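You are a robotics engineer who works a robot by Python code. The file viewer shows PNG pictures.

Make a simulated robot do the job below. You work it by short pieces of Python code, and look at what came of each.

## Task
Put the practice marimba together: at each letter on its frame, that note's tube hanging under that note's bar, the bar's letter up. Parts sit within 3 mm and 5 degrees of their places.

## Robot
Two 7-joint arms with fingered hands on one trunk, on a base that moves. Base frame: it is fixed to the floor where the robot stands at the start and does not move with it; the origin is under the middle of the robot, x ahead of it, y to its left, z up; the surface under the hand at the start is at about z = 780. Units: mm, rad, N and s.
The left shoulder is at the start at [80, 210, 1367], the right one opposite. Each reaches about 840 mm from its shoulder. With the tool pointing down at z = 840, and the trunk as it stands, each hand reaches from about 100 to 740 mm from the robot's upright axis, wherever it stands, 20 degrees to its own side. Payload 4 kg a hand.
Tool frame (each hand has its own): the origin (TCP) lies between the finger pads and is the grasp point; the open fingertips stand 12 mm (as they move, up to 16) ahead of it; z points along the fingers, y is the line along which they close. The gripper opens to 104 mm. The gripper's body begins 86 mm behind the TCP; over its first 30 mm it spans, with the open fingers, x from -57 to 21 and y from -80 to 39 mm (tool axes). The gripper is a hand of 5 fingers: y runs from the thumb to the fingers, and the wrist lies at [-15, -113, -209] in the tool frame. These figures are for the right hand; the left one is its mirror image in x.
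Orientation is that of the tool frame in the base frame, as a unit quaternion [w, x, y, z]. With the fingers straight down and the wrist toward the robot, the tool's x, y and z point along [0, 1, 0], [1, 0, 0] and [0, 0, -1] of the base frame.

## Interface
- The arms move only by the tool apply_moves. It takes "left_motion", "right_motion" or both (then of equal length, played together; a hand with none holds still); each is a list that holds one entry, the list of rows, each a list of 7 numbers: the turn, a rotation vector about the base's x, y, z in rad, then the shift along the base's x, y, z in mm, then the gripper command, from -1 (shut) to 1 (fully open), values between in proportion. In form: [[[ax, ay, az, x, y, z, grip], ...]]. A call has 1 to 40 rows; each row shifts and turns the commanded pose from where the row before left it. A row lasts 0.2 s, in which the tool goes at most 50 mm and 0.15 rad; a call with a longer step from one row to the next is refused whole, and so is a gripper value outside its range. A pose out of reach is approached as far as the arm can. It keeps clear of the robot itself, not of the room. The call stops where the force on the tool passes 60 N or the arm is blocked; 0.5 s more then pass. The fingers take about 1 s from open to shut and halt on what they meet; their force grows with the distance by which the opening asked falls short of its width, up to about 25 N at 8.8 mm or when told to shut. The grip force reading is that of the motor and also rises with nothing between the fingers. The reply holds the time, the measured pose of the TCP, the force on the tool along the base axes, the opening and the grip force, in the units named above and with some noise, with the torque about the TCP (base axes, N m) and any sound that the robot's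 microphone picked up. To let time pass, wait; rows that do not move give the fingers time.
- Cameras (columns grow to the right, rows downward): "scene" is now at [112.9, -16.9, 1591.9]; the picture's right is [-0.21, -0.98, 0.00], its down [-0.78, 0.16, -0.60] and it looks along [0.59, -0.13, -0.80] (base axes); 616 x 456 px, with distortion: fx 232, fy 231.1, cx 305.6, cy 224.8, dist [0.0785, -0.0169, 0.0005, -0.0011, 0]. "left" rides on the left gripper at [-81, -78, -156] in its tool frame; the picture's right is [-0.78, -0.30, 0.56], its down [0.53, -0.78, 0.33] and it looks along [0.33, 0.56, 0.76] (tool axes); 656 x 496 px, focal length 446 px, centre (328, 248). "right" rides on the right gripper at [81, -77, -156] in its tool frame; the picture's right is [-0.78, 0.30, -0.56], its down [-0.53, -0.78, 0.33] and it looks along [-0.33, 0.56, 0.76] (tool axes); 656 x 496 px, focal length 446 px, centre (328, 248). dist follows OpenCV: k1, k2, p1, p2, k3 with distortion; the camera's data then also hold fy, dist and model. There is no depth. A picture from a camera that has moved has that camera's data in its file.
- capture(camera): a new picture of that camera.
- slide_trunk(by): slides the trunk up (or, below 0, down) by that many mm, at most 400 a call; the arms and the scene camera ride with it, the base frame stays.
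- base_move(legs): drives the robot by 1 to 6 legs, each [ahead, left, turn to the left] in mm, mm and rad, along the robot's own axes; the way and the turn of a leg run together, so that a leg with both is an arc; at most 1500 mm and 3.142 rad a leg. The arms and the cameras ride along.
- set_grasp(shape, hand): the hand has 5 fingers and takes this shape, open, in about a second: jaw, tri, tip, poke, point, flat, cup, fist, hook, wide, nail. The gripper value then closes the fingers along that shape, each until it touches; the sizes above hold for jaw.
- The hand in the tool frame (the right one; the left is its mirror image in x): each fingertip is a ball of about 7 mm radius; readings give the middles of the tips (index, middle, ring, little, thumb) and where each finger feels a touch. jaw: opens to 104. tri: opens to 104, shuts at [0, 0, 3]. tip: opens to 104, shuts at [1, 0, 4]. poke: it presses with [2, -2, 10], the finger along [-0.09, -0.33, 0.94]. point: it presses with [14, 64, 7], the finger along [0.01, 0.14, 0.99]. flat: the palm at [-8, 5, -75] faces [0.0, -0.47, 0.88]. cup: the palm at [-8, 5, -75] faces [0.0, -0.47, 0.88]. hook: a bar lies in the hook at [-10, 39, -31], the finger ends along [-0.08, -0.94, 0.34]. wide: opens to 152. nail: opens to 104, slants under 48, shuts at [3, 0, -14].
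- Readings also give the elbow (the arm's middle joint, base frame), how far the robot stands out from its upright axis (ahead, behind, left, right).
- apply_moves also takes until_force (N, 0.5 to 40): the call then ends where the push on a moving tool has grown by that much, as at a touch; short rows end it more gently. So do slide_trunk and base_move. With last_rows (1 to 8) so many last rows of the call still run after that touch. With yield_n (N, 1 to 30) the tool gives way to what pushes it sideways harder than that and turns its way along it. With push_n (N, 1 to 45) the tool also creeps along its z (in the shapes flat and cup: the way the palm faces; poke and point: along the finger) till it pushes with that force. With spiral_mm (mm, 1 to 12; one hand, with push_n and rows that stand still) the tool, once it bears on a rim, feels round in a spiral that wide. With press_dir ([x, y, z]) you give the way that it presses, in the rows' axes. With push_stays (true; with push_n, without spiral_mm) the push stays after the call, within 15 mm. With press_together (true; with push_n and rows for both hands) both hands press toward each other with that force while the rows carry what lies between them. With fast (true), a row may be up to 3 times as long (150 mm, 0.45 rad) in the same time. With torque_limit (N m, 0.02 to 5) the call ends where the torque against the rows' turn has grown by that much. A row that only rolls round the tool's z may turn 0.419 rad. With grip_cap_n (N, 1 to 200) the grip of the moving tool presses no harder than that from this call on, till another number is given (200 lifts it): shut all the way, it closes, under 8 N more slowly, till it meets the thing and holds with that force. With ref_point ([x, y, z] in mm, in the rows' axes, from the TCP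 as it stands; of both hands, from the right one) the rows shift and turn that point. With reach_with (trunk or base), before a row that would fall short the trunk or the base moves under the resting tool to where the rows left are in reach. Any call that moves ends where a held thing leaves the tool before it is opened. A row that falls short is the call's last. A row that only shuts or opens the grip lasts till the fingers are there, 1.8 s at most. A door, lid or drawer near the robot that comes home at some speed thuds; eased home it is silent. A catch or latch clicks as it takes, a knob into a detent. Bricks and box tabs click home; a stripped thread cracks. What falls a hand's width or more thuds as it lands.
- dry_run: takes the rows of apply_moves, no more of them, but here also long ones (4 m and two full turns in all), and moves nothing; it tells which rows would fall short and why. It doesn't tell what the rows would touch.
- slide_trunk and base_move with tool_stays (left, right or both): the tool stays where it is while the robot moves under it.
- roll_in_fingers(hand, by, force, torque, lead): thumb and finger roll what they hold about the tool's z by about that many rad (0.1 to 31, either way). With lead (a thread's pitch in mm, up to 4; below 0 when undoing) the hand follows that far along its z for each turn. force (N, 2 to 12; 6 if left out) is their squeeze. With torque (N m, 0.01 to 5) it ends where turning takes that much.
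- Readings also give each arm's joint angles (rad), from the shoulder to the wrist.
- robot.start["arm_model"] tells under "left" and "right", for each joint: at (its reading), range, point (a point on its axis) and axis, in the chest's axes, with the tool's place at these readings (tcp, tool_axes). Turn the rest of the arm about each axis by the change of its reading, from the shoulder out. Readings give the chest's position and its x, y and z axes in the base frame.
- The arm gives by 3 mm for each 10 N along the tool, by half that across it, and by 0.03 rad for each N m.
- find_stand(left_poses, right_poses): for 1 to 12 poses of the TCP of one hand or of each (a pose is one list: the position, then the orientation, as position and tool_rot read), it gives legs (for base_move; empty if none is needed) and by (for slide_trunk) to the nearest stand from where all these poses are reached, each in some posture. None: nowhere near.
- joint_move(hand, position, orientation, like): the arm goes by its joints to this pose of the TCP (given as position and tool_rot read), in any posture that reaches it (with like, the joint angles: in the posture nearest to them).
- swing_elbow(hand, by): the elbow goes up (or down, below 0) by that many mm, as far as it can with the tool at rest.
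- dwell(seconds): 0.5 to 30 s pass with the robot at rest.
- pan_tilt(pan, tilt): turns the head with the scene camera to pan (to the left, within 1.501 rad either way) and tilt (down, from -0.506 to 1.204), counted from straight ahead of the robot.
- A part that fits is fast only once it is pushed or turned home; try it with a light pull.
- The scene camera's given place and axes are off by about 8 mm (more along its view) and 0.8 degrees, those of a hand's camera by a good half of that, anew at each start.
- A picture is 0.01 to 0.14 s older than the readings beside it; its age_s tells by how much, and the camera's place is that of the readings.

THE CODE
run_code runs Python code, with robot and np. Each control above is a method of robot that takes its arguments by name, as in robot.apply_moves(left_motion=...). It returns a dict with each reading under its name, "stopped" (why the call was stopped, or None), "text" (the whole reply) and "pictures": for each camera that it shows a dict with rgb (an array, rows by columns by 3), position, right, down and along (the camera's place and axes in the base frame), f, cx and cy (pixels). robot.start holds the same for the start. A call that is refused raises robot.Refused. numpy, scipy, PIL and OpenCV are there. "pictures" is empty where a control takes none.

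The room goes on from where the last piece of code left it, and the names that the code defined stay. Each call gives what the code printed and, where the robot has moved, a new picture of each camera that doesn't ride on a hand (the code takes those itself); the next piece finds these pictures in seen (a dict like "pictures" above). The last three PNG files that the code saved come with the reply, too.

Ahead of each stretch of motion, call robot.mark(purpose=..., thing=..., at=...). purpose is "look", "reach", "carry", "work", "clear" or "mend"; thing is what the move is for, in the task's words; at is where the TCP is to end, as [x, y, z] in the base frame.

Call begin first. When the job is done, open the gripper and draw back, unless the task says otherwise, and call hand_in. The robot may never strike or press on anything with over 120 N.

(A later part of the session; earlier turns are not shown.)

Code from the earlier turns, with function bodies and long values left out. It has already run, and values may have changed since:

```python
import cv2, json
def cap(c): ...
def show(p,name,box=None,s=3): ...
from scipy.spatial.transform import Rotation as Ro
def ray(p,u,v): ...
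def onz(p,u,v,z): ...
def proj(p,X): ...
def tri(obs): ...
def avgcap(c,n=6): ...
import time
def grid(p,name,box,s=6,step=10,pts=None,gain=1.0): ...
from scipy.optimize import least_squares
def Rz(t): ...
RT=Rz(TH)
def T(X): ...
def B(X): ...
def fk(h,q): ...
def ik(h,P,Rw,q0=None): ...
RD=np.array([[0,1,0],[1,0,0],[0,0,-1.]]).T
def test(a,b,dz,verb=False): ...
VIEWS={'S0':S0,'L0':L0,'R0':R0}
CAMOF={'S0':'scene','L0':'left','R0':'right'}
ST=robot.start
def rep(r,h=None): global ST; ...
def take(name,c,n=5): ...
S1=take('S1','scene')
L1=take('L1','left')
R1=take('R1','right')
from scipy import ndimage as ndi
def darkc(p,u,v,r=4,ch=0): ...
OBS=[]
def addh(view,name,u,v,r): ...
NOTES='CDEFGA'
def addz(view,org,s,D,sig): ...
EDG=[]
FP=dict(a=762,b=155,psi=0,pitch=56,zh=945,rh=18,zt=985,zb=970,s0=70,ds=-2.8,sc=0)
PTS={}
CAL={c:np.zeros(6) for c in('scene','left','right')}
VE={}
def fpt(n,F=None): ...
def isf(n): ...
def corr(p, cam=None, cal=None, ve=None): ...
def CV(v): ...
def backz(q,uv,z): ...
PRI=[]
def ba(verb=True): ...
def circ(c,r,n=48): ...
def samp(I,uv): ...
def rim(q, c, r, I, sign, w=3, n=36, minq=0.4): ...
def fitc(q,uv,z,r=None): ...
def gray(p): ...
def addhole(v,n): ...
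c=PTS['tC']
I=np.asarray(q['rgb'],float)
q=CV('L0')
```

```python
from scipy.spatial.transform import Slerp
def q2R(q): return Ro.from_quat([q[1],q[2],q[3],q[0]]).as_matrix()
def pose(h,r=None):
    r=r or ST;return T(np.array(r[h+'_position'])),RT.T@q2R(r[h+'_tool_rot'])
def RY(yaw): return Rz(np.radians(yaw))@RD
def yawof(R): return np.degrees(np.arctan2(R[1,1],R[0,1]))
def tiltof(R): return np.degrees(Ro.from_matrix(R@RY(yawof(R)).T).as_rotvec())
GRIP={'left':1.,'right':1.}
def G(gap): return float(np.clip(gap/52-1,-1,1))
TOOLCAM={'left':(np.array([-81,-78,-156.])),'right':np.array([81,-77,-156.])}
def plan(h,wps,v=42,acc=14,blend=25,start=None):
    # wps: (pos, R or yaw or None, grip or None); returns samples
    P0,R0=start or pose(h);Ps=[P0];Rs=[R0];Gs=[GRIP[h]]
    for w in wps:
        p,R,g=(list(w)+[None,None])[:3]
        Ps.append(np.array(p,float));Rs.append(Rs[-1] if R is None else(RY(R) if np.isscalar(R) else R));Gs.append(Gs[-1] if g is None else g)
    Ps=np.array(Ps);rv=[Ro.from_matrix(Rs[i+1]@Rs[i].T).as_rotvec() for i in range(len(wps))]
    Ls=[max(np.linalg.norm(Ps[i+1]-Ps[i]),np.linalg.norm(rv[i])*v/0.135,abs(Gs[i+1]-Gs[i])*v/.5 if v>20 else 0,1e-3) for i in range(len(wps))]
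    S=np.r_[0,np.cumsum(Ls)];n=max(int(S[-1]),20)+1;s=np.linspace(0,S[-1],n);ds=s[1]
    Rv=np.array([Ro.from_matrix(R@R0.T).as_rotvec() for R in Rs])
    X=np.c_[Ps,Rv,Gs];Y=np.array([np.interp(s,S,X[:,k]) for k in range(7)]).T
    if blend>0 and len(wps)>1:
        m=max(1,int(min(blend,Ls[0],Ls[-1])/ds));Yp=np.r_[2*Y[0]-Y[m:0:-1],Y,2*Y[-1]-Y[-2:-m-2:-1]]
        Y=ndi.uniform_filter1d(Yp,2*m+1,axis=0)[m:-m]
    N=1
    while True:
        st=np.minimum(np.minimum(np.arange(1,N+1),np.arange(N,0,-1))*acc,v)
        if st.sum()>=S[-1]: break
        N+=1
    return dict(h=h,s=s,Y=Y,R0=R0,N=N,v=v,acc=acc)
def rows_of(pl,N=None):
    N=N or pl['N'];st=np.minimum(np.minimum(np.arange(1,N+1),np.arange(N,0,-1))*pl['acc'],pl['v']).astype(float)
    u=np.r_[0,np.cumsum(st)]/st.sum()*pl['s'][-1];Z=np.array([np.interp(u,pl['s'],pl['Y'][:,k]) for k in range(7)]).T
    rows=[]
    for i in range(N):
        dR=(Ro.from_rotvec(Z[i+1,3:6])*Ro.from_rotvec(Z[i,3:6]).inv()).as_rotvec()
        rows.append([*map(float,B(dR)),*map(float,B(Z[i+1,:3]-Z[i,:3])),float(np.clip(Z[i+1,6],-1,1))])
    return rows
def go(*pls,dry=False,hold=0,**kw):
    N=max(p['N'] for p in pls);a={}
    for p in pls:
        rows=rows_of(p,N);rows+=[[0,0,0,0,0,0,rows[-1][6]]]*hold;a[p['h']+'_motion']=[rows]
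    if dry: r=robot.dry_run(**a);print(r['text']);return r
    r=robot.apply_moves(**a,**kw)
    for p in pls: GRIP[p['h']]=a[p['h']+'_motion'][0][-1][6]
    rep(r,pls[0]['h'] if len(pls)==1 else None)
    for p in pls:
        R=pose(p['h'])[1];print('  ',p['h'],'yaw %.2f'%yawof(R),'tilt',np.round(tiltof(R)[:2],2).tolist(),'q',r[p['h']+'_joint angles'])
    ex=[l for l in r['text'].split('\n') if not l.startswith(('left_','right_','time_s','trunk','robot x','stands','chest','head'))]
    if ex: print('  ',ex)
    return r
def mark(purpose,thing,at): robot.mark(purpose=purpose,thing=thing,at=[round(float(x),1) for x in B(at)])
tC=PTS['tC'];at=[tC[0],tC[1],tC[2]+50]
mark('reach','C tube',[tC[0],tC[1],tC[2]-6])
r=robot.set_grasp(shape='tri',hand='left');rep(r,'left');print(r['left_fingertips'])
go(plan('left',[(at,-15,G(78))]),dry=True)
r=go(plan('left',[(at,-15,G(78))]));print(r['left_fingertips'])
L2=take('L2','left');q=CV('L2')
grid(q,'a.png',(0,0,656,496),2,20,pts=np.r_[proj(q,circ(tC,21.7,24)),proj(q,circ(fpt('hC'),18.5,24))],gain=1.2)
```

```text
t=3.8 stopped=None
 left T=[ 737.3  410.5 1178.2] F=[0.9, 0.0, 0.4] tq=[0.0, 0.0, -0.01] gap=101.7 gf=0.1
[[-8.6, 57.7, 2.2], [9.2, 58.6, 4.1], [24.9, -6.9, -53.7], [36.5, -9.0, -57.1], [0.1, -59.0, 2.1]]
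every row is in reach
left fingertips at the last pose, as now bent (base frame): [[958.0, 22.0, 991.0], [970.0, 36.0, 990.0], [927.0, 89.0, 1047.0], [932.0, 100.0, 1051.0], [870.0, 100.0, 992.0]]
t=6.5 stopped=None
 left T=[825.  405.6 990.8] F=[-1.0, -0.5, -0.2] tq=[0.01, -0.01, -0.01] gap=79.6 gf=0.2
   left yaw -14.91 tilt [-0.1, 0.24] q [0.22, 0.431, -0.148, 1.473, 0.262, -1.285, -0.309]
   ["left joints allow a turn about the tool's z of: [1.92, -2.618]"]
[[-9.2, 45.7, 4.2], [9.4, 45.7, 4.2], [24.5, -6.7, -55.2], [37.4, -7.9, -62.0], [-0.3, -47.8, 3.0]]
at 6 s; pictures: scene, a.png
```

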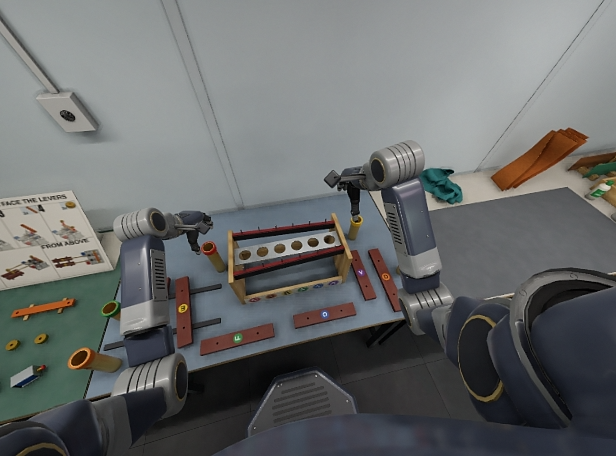

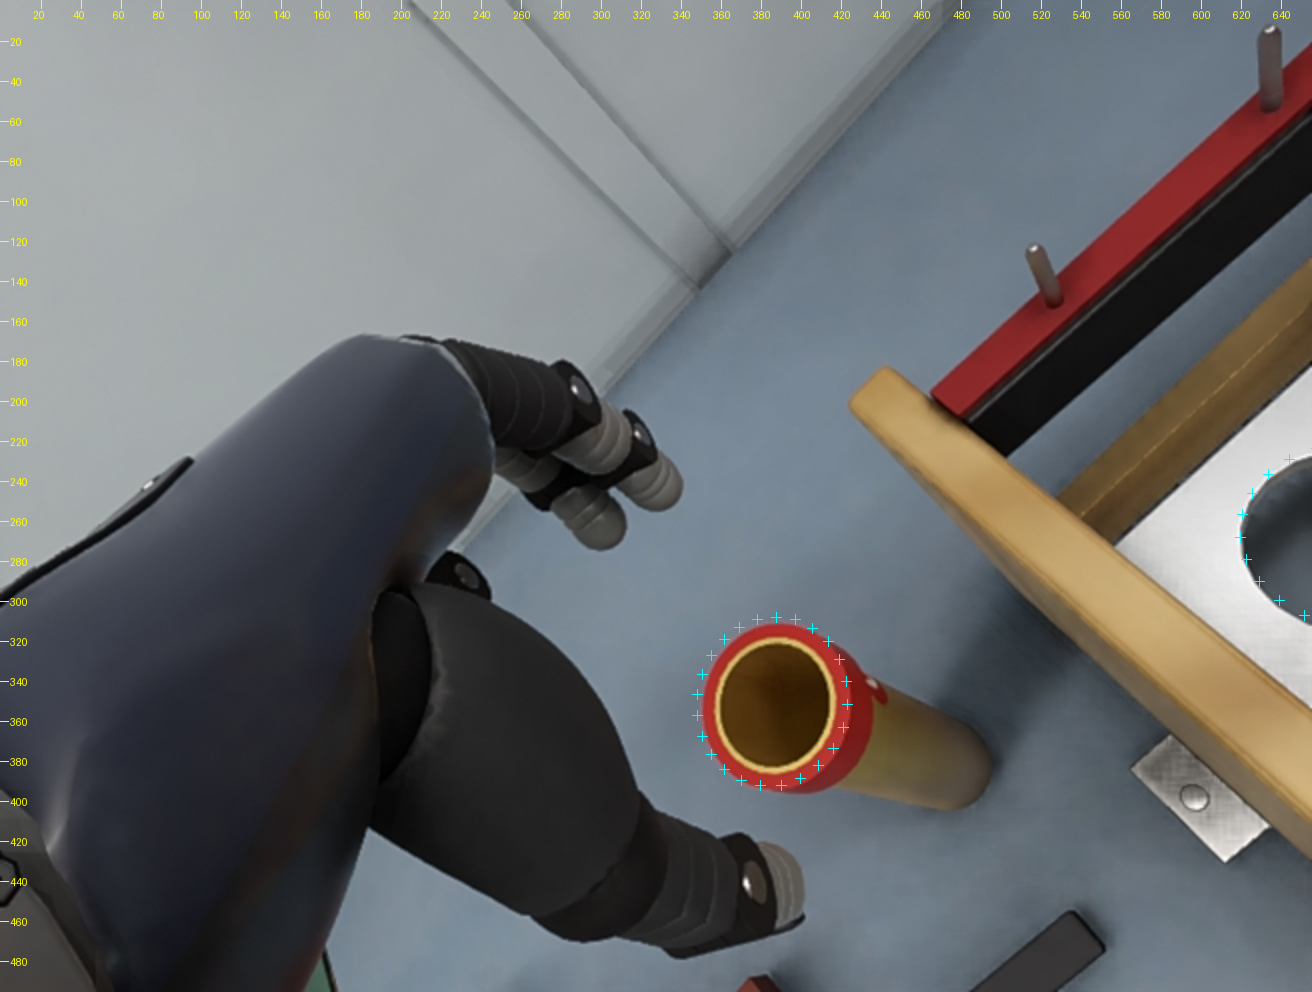

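```python
def addtop(v,n,sig=.3,w=3):
    q=CV(v);c=PTS[n].copy()
    for k in range(2):
        uv=rim(q,c,15.6,gray(q),1,w if k==0 else 1.2);x,e=fitc(q,uv,c[2]);c[:2]=x[:2]
    u=proj(q,c)[0];OBS[:]=[o for o in OBS if o[:2]!=(v,n)];OBS.append((v,n,u[0],u[1],sig));print(v,n,x,round(e,2),len(uv))
addtop('L2','tC');addtop('L1','tC');addtop('R1','tE')
q=CV('L2');P,R=pose('left');tips=np.array(ST['left_fingertips'])@R.T+P
grid(q,'a.png',(260,190,440,490),4.5,10,pts=proj(q,tips[[0,1,4]]),gain=1.5)
grid(q,'b.png',(410,0,656,250),5,10,pts=proj(q,[fpt(k) for k in('qtC','qbC','qtD','qbD')]+[PTS['k3']]),gain=1.3)
S2=take('S2','scene');q=CV('S2')
grid(q,'c.png',(50,220,230,400),7,10,pts=proj(q,[PTS[k] for k in('tC','tF','tD')]),gain=1.3)
```

```text
L2 tC [824.3 404.4  15.8] 0.05 36
L1 tC [826.  405.1  15.9] 0.05 36
R1 tE [ 858.2 -128.7   15.7] 0.05 36
at 6 s; pictures: a.png, b.png, c.png
```

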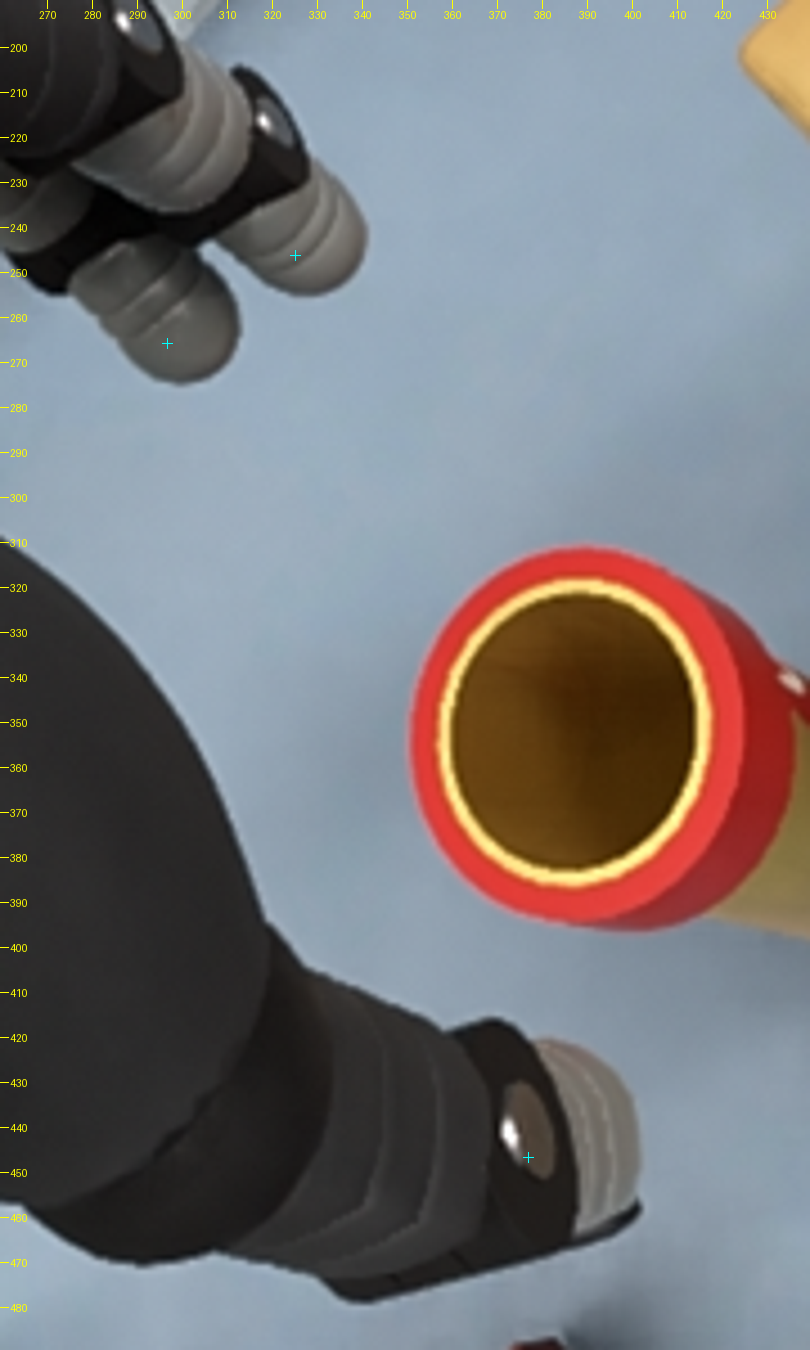

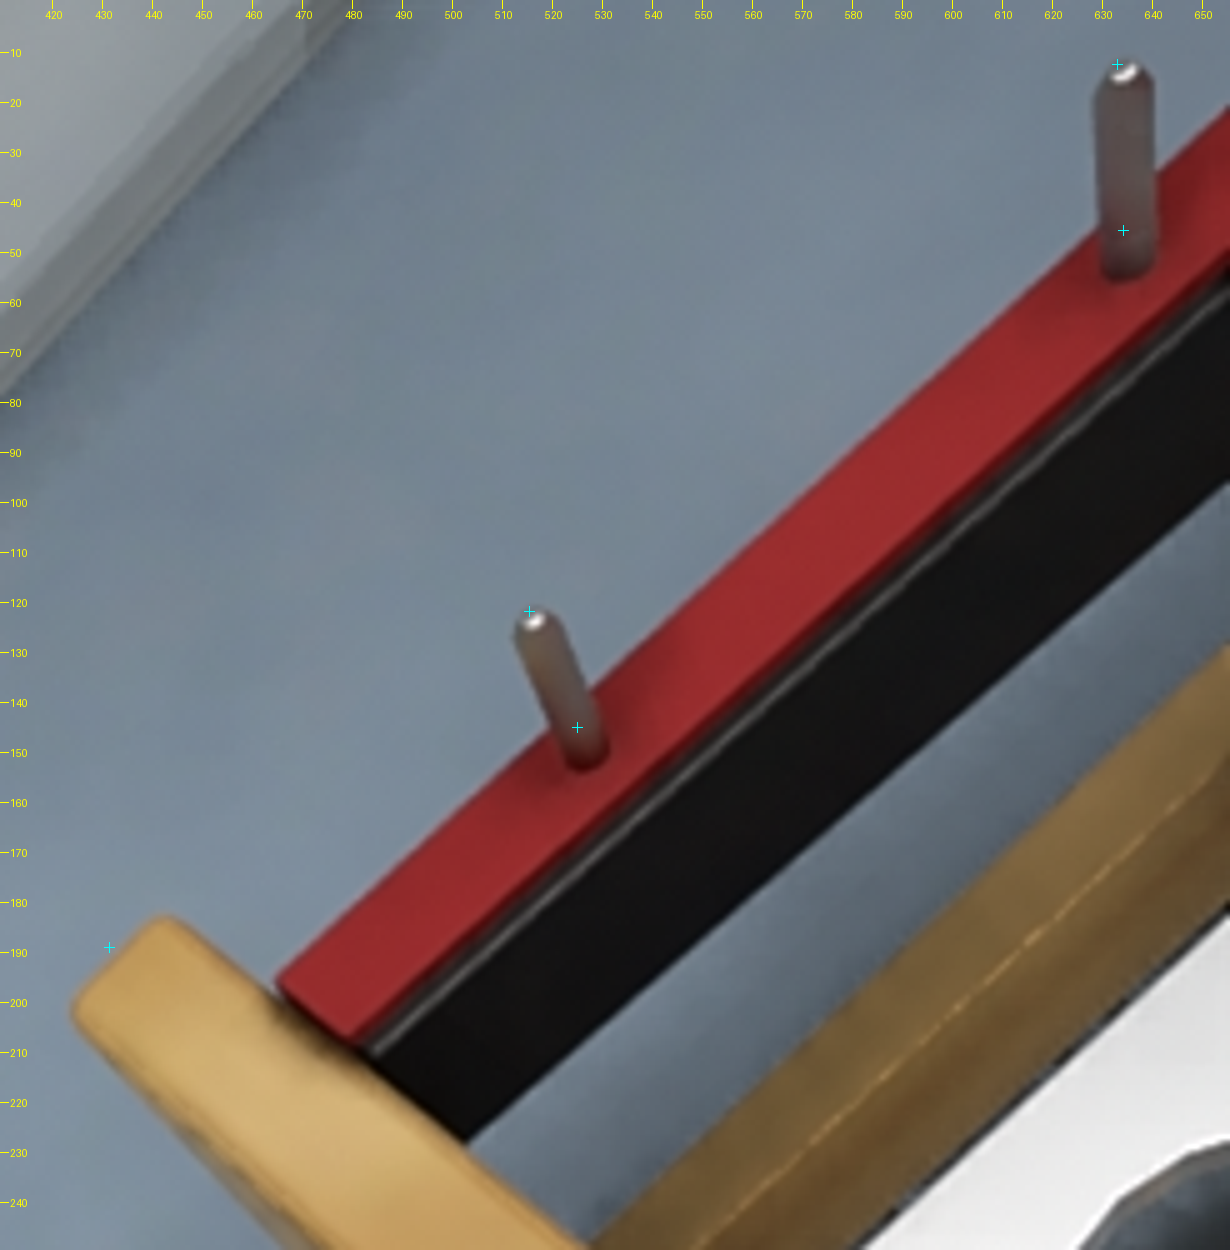

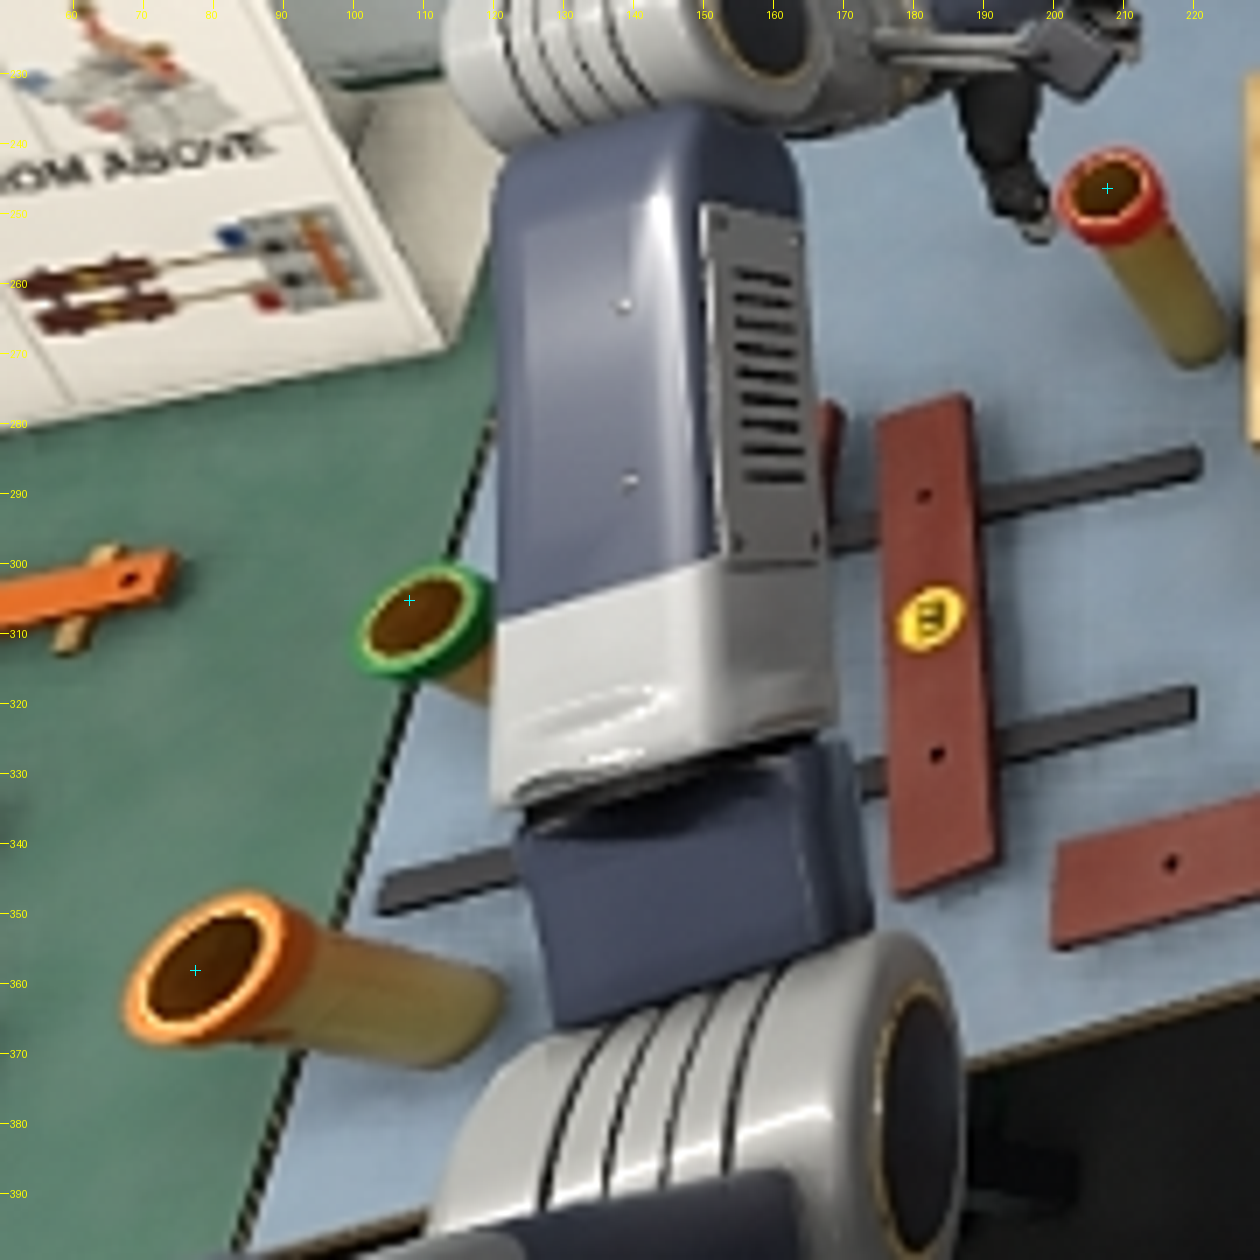

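```python
FIX={}
PRI.append(lambda F,P:np.concatenate([(P[n]-X)/.5 for n,X in FIX.items()]))
def addfix(v,n,X,u,w,sig=1.):
    n=v+n;FIX[n]=np.array(X);PTS[n]=np.array(X);OBS.append((v,n,u,w,sig))
addfix('L2','i',tips[0],327.7,242);addfix('L2','m',tips[1],299.7,261.3);addfix('L2','t',tips[4],381.3,442.8,2.5)
addz('L2',(410,0),5,dict(qtC=(533,620),qbC=(586,752),qtD=(1124,72),qbD=(1127,262)),.7)
addz('L2',(0,0),2,dict(scr=(1194,797)),.7)
addz('S2',(50,220),7,dict(tC=(1110,187),tF=(422,615),tD=(207,968),tDb=(445,1020)),.5)
addz('L0',(240,0),3.3,dict(tDb=(209,882),tFb=(243,652),tAb=(258,428),tCb=(726,278)),1.2)
addz('R1',(0,140),4,dict(tEb=(1057,830)),1.5)
addh('S2','Eh1',181.5,290.5,2);addh('S2','Eh2',183.3,327.5,2);addh('S2','Fh1',216.7,343,2)
addhole('L2','C')
for n in 'CDEFA': PTS['t'+n+'b']=np.r_[PTS['t'+n][:2],787]
PRI.append(lambda F,P:np.concatenate([np.r_[P['t'+n][:2]-P['t'+n+'b'][:2],P['t'+n+'b'][2]-P['tCb'][2]]/.2 for n in 'CDEFA']))
ba()
for n in PTS: print(n,PTS[n])
```

```text
L2 C [763.7 291.1  18.9] [764.9 290.3 948.3] 0.03 9
cost 65.9 648
{'a': (764.36, 1.03), 'b': (153.31, 0.64), 'psi': (-0.0026, 0.0022), 'pitch': (55.93, 0.13), 'zh': (945.05, 1.86), 'rh': (18.64, 0.07), 'zt': (989.86, 1.8), 'zb': (970.78, 1.83), 's0': (69.76, 0.25), 'ds': (-3.05, 0.06), 'sc': (-0.0, 1.0)}
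scene [ -0.3   8.5 -10.3   6.9   2.   -1.5] [2.1 2.3 2.  2.7 2.4 2. ]
left [-3.7 -0.4 -4.6 -1.8  2.6 -2.9] [0.8 0.8 1.9 2.2 2.1 2.1]
right [-3.1  2.6  6.9 -4.3  0.4  1.5] [1.3 1.  1.6 2.4 2.3 2. ]
[('L1', 'hC', 'edge rms', 0.31), ('L2', 'qtC', [0.3, 1.4]), ('L2', 'qbC', [-0.4, -1.4]), ('L2', 'qtD', [-0.3, 2.0]), ('L2', 'qbD', [0.2, -2.1]), ('L2', 'hC', 'edge rms', 0.43), ('R0', 'ptE', [1.0, -0.7]), ('R0', 'hD', 'edge rms', 0.29), ('R0', 'hE', 'edge rms', 0.33), ('R0', 'hF', 'edge rms', 0.35), ('R0', 'hG', 'edge rms', 0.31), ('R1', 'hG', 'edge rms', 0.15), ('R1', 'hA', 'edge rms', 0.22), ('S1', 'qtC', [-0.2, -1.0])]
Ah1 [ 743.1 -100.3  796.2]
Ah2 [634.5 -99.9 796.1]
Ch1 [764.5 601.  807.7]
Ch2 [624.9 600.6 807.7]
Dh1 [ 721.4 -184.1  796.1]
Dh2 [ 588.3 -182.1  796.2]
Eh1 [756.9 530.8 807.7]
Eh2 [631.  512.  807.7]
Fh1 [564.9 414.6 796.2]
Fh2 [564.9 293.3 796.2]
Gh1 [573.2 129.2 796.1]
Gh2 [572.3  14.6 796.2]
k1 [671.3 332.9 965.3]
k2 [670.1 -25.4 965.3]
k3 [857.6 332.3 965.3]
k4 [857.1 -26.1 965.3]
scr [764.7 351.2 784.5]
tA [851.7 678.  870.1]
tC [826.1 408.3 938.7]
tD [580.1 699.2 918.1]
tE [ 857.8 -127.4  901.5]
tF [707.5 681.5 895.4]
tG [ 670.8 -256.5  876.7]
L2i [866.8 385.1 986.5]
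L2m [871.6 402.9 986.4]
L2t [778.7 417.6 988. ]
tCb [826.1 408.3 787.9]
tDb [580.1 699.2 787.9]
tEb [ 857.8 -127.3  787.9]
tFb [707.5 681.5 787.9]
tAb [851.7 678.  787.9]
at 6 s; pictures: none, as the robot has not moved
```

```python
def grip(h,gap,n=1,**kw):
    g=G(gap) if gap>=0 else -1.
    gs=np.linspace(GRIP[h],g,n+1)[1:]
    r=robot.apply_moves(**{h+'_motion':[[[0,0,0,0,0,0,float(x)] for x in gs]]},**kw);GRIP[h]=g;rep(r,h)
    print('  ',r[h+'_fingertips'],[l for l in r['text'].split('\n') if 'touch' in l or 'sound' in l or 'heard' in l]);return r
tC=PTS['tC']
r=go(plan('left',[([tC[0],tC[1],tC[2]-2.5],-15,G(60))],v=20,acc=8));print(r['left_fingertips'])
L3=take('L3','left');q=CV('L3')
grid(q,'a.png',(200,120,656,496),3,20,pts=np.r_[proj(q,circ(tC,21.7,24))],gain=1.2)
c=tC.copy();uv=rim(q,c,15.8,gray(q),1,2.5);print(fitc(q,uv,c[2]),pose('left')[0])
```

```text
t=8.0 stopped=None
 left T=[825.9 408.3 937.9] F=[0.5, 0.1, -0.2] tq=[0.0, 0.0, 0.01] gap=58.7 gf=0.1
   left yaw -15.01 tilt [0.1, -0.24] q [0.223, 0.374, -0.147, 1.361, 0.269, -1.114, -0.363]
   ["left joints allow a turn about the tool's z of: [1.745, -2.443]"]
[[-8.8, 36.9, 3.7], [8.8, 36.8, 4.0], [24.5, -6.7, -55.2], [35.4, -8.1, -62.3], [-0.5, -37.9, 3.3]]
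(array([824.8, 406.9,  16. ]), np.float64(0.03634233408286569)) [825.9 408.3 937.9]
at 8 s; pictures: scene, a.png
```

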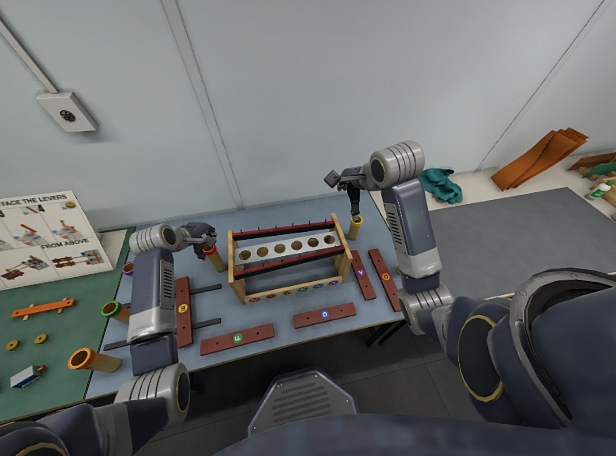

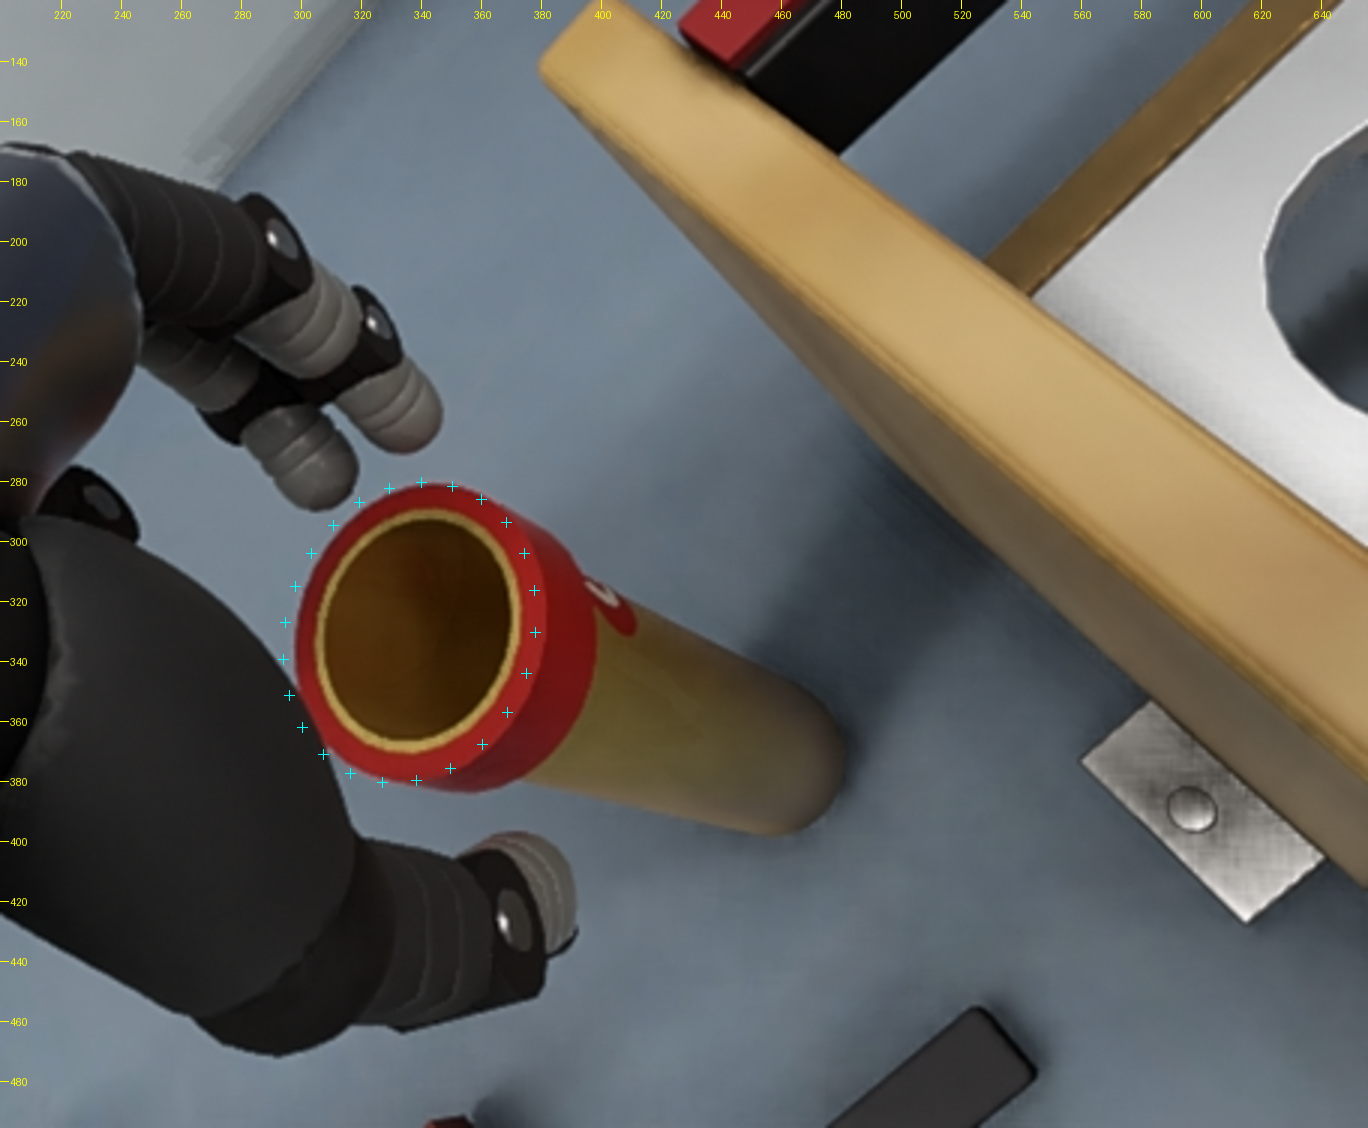

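```python
FP['rt']=15.9
def ba(verb=True,nfev=25):
    names=sorted({o[1] for o in OBS if not isf(o[1])}|{e[1] for e in EDG if not isf(e[1])})
    for n in names:
        if n not in PTS:
            ob=[(CV(o[0]),o[2],o[3]) for o in OBS if o[1]==n]
            PTS[n]=tri(ob)[0] if len(ob)>1 else onz(*ob[0],880)
    vs=sorted({o[0] for o in OBS}|{e[0] for e in EDG});fk_=list(FP);cs=list(CAL)
    x0=np.r_[[FP[k] for k in fk_],np.concatenate([CAL[c] for c in cs]),np.concatenate([VE.get(v,np.zeros(6)) for v in vs]),np.concatenate([PTS[n] for n in names])]
    P0={n:PTS[n].copy() for n in names}
    byv={v:[o for o in OBS if o[0]==v] for v in vs};bye={v:[e for e in EDG if e[0]==v] for v in vs}
    nf=len(fk_);nv=nf+18;np_=nv+6*len(vs)
    def un(x):
        F=dict(zip(fk_,x[:nf]));C={c:x[nf+6*j:nf+6*j+6] for j,c in enumerate(cs)}
        V={v:x[nv+6*j:nv+6*j+6] for j,v in enumerate(vs)}
        return F,C,V,{n:x[np_+3*j:np_+3*j+3] for j,n in enumerate(names)}
    def fv(v,F,C,V,P,D=None):
        res=[];q=corr(VIEWS[v],cal=C[CAMOF[v]],ve=V[v]);O=byv[v]
        if O:
            X=np.array([fpt(o[1],F) if isf(o[1]) else P[o[1]] for o in O]);e=proj(q,X)-np.array([o[2:4] for o in O])
            res.append((e/np.array([o[4] for o in O])[:,None]).ravel())
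            if D is not None: D+=[(v,o[1],np.round(k,1).tolist()) for o,k in zip(O,e) if np.linalg.norm(k)>2.5*o[4]]
        for vv,n,uv in bye[v]:
            c,rr,sg=(fpt(n,F),F['rh'],.9) if isf(n) else (P[n],F['rt'],.5)
            X,t=backz(q,uv,c[2]);e=(np.linalg.norm(X-c,axis=1)-rr)*q['f']/t;res.append(e/sg)
            if D is not None and np.sqrt(np.mean(e**2))>.5: D.append((v,n,'edge rms',round(float(np.sqrt(np.mean(e**2))),2)))
        res.append(V[v]/(np.array([.3,.3,.3,.8,.8,.8])*(2 if v[1:]=='0' else 1)))
        return np.concatenate(res)
    def fp(F,C,V,P):
        res=[C[c]/(np.array([6,6,9,10,10,10]) if c=='scene' else np.array([3,3,5,6,6,6])) for c in cs]
        res.append(np.concatenate([(P[n]-P0[n])/300 for n in names]));res.append([F['sc']])
        for g in PRI: res.append(g(F,P))
        return np.concatenate(res)
    def f(x):
        u=un(x);return np.concatenate([fv(v,*u) for v in vs]+[fp(*u)])
    dep={}
    for j,v in enumerate(vs):
        ns={o[1] for o in byv[v]}|{e[1] for e in bye[v]}
        d=list(range(nf)) if any(isf(n) for n in ns) or bye[v] else []
        d+=[nf+6*cs.index(CAMOF[v])+k for k in range(6)]+[nv+6*j+k for k in range(6)]
        for n in ns:
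            if not isf(n): d+=[np_+3*names.index(n)+k for k in range(3)]
        dep[v]=set(d)
    def jac(x):
        u=un(x);b=[fv(v,*u) for v in vs]+[fp(*u)];off=np.r_[0,np.cumsum([len(k) for k in b])];J=np.zeros((off[-1],len(x)))
        for i in range(len(x)):
            h=1e-6 if i<nf and fk_[i]=='psi' else 1e-3;y=x.copy();y[i]+=h;u=un(y)
            for j,v in enumerate(vs):
                if i in dep[v]: J[off[j]:off[j+1],i]=(fv(v,*u)-b[j])/h
            if not nv<=i<np_: J[off[-2]:,i]=(fp(*u)-b[-1])/h
        return J
    s=least_squares(f,x0,jac=jac,loss='soft_l1',f_scale=2,x_scale='jac',max_nfev=nfev,ftol=1e-4)
    F,C,V,P=un(s.x);FP.update(F);CAL.update(C);VE.update(V);PTS.update(P)
    sd=np.sqrt(np.diag(np.linalg.pinv(s.jac.T@s.jac)))
    if verb:
        print('cost',round(s.cost,1),len(s.fun));print({k:(round(float(FP[k]),4 if k=='psi' else 2),round(float(sd[i]),4 if k=='psi' else 2)) for i,k in enumerate(fk_)})
        for j,c in enumerate(cs): print(c,CAL[c],sd[nf+6*j:nf+6*j+6])
        D=[]
        for v in vs: fv(v,F,C,V,P,D)
        print(D)
def addtop(v,n,w=3):
    q=CV(v);c=PTS[n].copy()
    for k in range(2):
        uv=rim(q,c,FP['rt'],gray(q),1,w if k==0 else 1.0,n=20);x,e=fitc(q,uv,c[2]);c[:2]=x[:2]
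    X,_=backz(q,uv,c[2]);ok=np.abs(np.linalg.norm(X[:,:2]-x[:2],axis=1)-x[2])<.4
    OBS[:]=[o for o in OBS if o[:2]!=(v,n)];EDG[:]=[k for k in EDG if k[:2]!=(v,n)];EDG.append((v,n,uv[ok]));print(v,n,x,round(e,2),ok.sum())
addtop('L3','tC');addtop('L2','tC');addtop('L1','tC');addtop('R1','tE');addhole('L3','C')
P,R=pose('left');tips=np.array(ST['left_fingertips'])@R.T+P
addfix('L3','i',tips[0],200+403/3-.5,120+413/3-.5);addfix('L3','m',tips[1],200+318/3-.5,120+470/3-.5)
addz('L3',(200,120),3,dict(scr=(1192,809)),.7)
t=time.time();ba();print(time.time()-t,PTS['tC'],PTS['scr'],VE['L3'],VE['L2'])
```

```text
L3 tC [824.8 406.8  16. ] 0.03 20
L2 tC [826.  408.1  16. ] 0.05 20
L1 tC [826.3 408.7  16. ] 0.08 20
R1 tE [ 857.9 -127.4   15.7] 0.05 20
L3 C [764.  292.4  18.8] [764.7 293.1 945. ] 0.04 8
cost 82.6 754
{'a': (764.78, 1.01), 'b': (152.66, 0.59), 'psi': (-0.0032, 0.0021), 'pitch': (56.05, 0.12), 'zh': (944.95, 1.74), 'rh': (18.7, 0.07), 'zt': (989.84, 1.7), 'zb': (970.73, 1.71), 's0': (69.86, 0.23), 'ds': (-3.04, 0.06), 'sc': (-0.0, 1.0), 'rt': (16.11, 0.07)}
scene [ -0.9   8.2 -11.1   7.    3.6  -1.6] [2.1 2.3 1.9 2.7 2.3 2. ]
left [-5.  -0.8 -4.5 -1.3  5.7 -2.7] [0.7 0.7 1.9 2.  1.9 2. ]
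right [-2.5  2.9  6.4 -4.   1.7  2. ] [1.3 1.  1.6 2.4 2.3 2. ]
[('L2', 'qtD', [-0.2, 2.2]), ('L2', 'qbD', [0.1, -1.9])]
2.2810251712799072 [827.  408.2 937.8] [765.  350.6 782.8] [-0.6  0.  -0.2  0.2 -0.5  0.4] [ 0.3 -0.  -0.1  0.1  0.3 -0.2]
at 8 s; pictures: none, as the robot has not moved
```

```python
def close_at(h,target,gap1,gap2,**kw):
    d=B(np.array(target)-pose(h)[0])
    rows=[[0,0,0,*map(float,d),G(gap1)],[0,0,0,0,0,0,G(gap1)],[0,0,0,0,0,0,G(gap2)]]
    r=robot.apply_moves(**{h+'_motion':[rows]},**kw);GRIP[h]=G(gap2);rep(r,h)
    print('  ',r[h+'_fingertips'],[l for l in r['text'].split('\n') if 'touch' in l or 'sound' in l or 'heard' in l]);return r
tC=PTS['tC']
r=close_at('left',tC-[0,0,2.3],52,30);print(r['text'])
L4=take('L4','left');q=CV('L4')
grid(q,'a.png',(200,120,656,496),3,20,pts=np.r_[proj(q,circ(tC,21.9,24)),proj(q,circ([tC[0],tC[1],785],17.7,24))],gain=1.2)
c=tC.copy();uv=rim(q,c,16,gray(q),1,2.5);print(fitc(q,uv,c[2]),pose('left')[0])
```

```text
t=9.6 stopped=None
 left T=[827.6 405.6 938. ] F=[0.7, 0.0, -0.8] tq=[0.01, -0.01, 0.01] gap=35.2 gf=20.1
   [[-7.9, 26.3, 3.9], [9.1, 28.2, 3.4], [25.3, -7.5, -61.3], [36.0, -7.4, -67.5], [0.0, -22.9, 2.0]] ['left_touch: [[-7.0, 21.1, 3.8], [8.9, 23.1, 4.0], -, -, [-0.5, -18.1, 4.0]]']
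time_s: 9.6
left_position: [919.4, 64.2, 938.0]
left_tool_rot: [0.001, 0.895, 0.445, 0.003]
left_force: [0.7, 0.0, -0.8]
left_mean force: [-0.3, -0.15, 0.07]
left_torque: [0.01, -0.01, 0.01]
left_finger_gap: 35.2
left_grasp_force: 20.1
left_shape: tri
left_fingertips: [[-7.9, 26.3, 3.9], [9.1, 28.2, 3.4], [25.3, -7.5, -61.3], [36.0, -7.4, -67.5], [0.0, -22.9, 2.0]]
left_touch: [[-7.0, 21.1, 3.8], [8.9, 23.1, 4.0], -, -, [-0.5, -18.1, 4.0]]
left_joint angles: [0.22, 0.377, -0.148, 1.354, 0.267, -1.108, -0.36]
left_elbow: [557.5, 239.3, 1081.6]
right_position: [690.8, -303.8, 1130.4]
right_tool_rot: [-0.002, 0.832, 0.554, -0.001]
right_force: [1.0, -0.4, -0.5]
right_mean force: [-0.03, 0.02, -0.06]
right_torque: [-0.05, -0.03, 0.03]
right_finger_gap: 103.4
right_grasp_force: 0.1
right_shape: jaw
right_fingertips: [[6.5, 57.3, 3.2], [-10.8, 58.6, 4.6], [-27.7, 59.0, 0.3], [-42.3, 57.5, -18.5], [0.5, -59.2, 1.5]]
right_joint angles: [0.499, 0.581, -0.524, 1.927, 0.255, -1.768, 0.183]
right_elbow: [389.8, -256.9, 1104.3]
left joints allow a turn about the tool's z of: [1.745, -2.443]
trunk travel left (down, up): [-742.0, 98.0]
robot x, y, heading: [310.6, 93.7, -0.399]
stands out: [637.0, 270.0, 298.0, 350.0]
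chest position: [313.7, 90.9, 1367.7]
chest axes: [[0.9223, -0.3866, -0.0024], [0.3866, 0.9223, 0.0001], [0.0022, -0.001, 1.0]]
head pan, tilt: [-0.208, 0.92]
(array([828.7, 408.5,  16.1]), np.float64(0.06483721182912916)) [827.6 405.6 938. ]
at 10 s; pictures: scene, a.png
```

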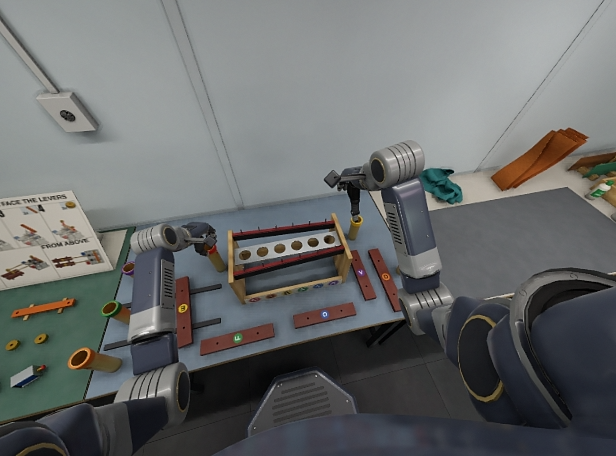

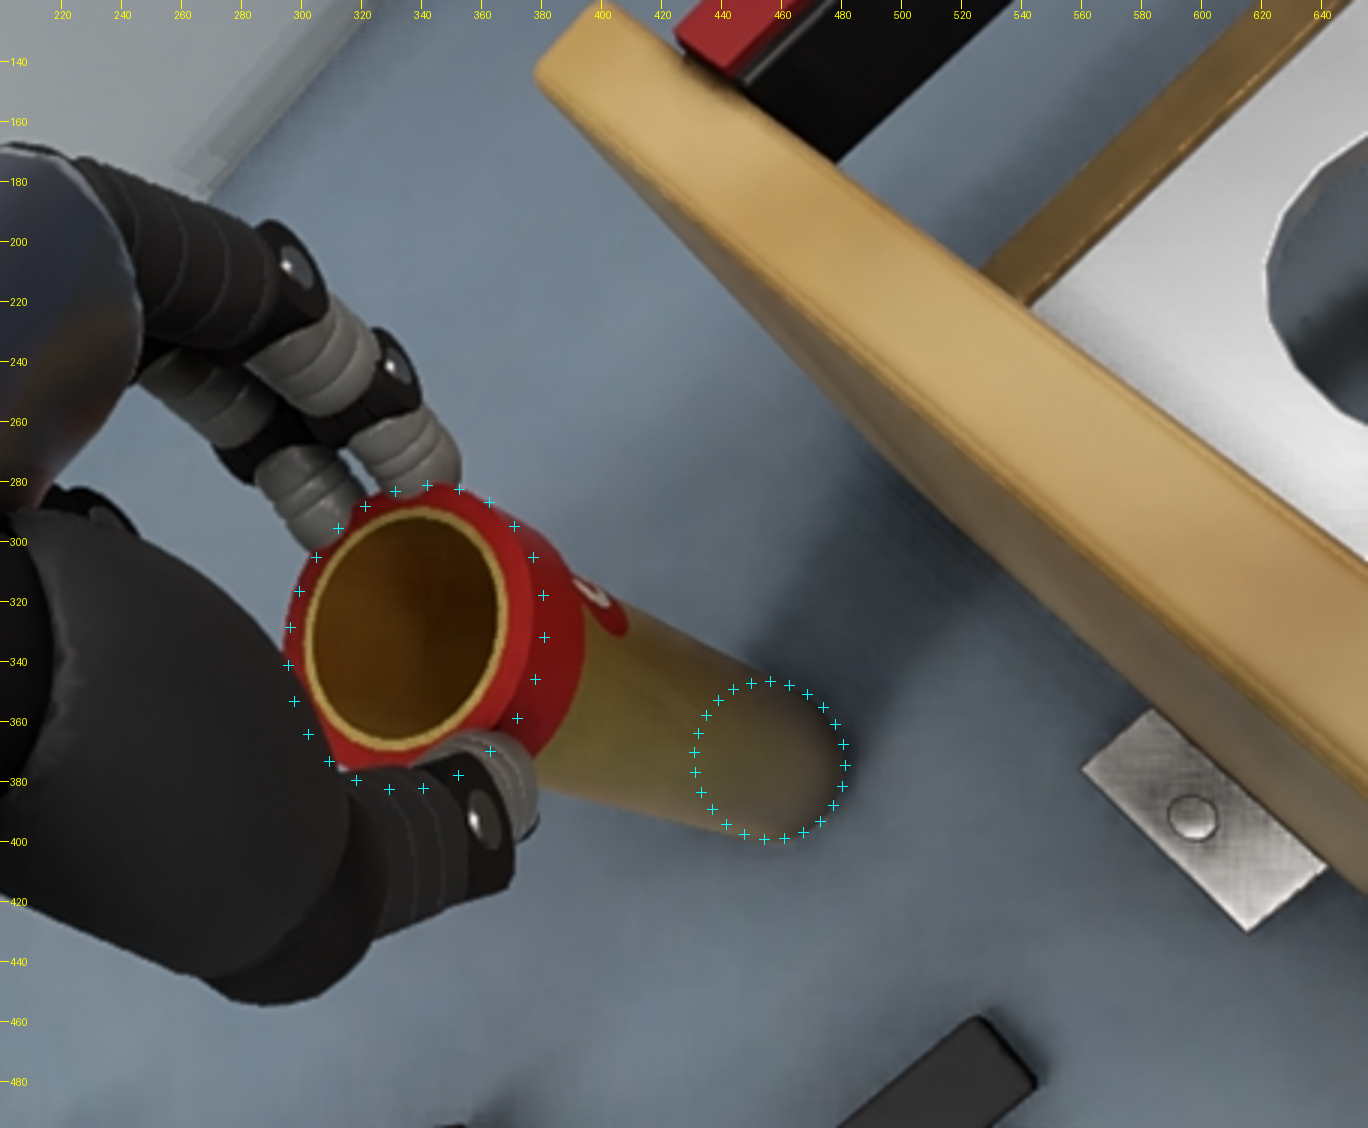

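```python
P,R=pose('left');off=np.array([828,408.3,781])-P;print(off)
h=fpt('hC');at=h+[0,0,9]-off
mark('carry','C tube',h+[0,0,16]-[off[0],off[1],0])
pl=plan('left',[([P[0],P[1],1140],-15),([at[0],at[1],1140],-15),(at,-15)],v=40,acc=12,blend=18)
go(pl,dry=True)
r=go(pl,hold=1);print(r['left_fingertips'],r['left_touch'])
L5=take('L5','left');q=CV('L5');P,R=pose('left')
grid(q,'a.png',(250,200,656,496),3.3,20,pts=np.r_[proj(q,circ(h,18.7,24))],gain=1.2)
```

```text
[   0.4    2.7 -157. ]
every row is in reach
left fingertips at the last pose, as now bent (base frame): [[834.0, -39.0, 1106.0], [846.0, -27.0, 1106.0], [828.0, 7.0, 1171.0], [835.0, 16.0, 1177.0], [800.0, -3.0, 1108.0]]
t=12.4 stopped=None
 left T=[ 766.   292.2 1107.8] F=[-0.3, 0.4, -1.6] tq=[0.02, -0.03, -0.03] gap=36.3 gf=17.8
   left yaw -14.91 tilt [-0.18, 0.31] q [-0.017, 0.524, -0.251, 1.831, 0.11, -1.693, 0.08]
   ["left joints allow a turn about the tool's z of: [3.316, -3.316]"]
[[-8.7, 24.9, 3.8], [9.1, 28.2, 3.4], [25.4, -3.8, -66.3], [37.1, -4.5, -70.8], [-1.3, -22.7, 2.3]] [[-6.6, 21.7, 2.9], [9.0, 22.9, 2.8], None, None, [0.2, -18.6, 3.3]]
at 12 s; pictures: scene, a.png
```

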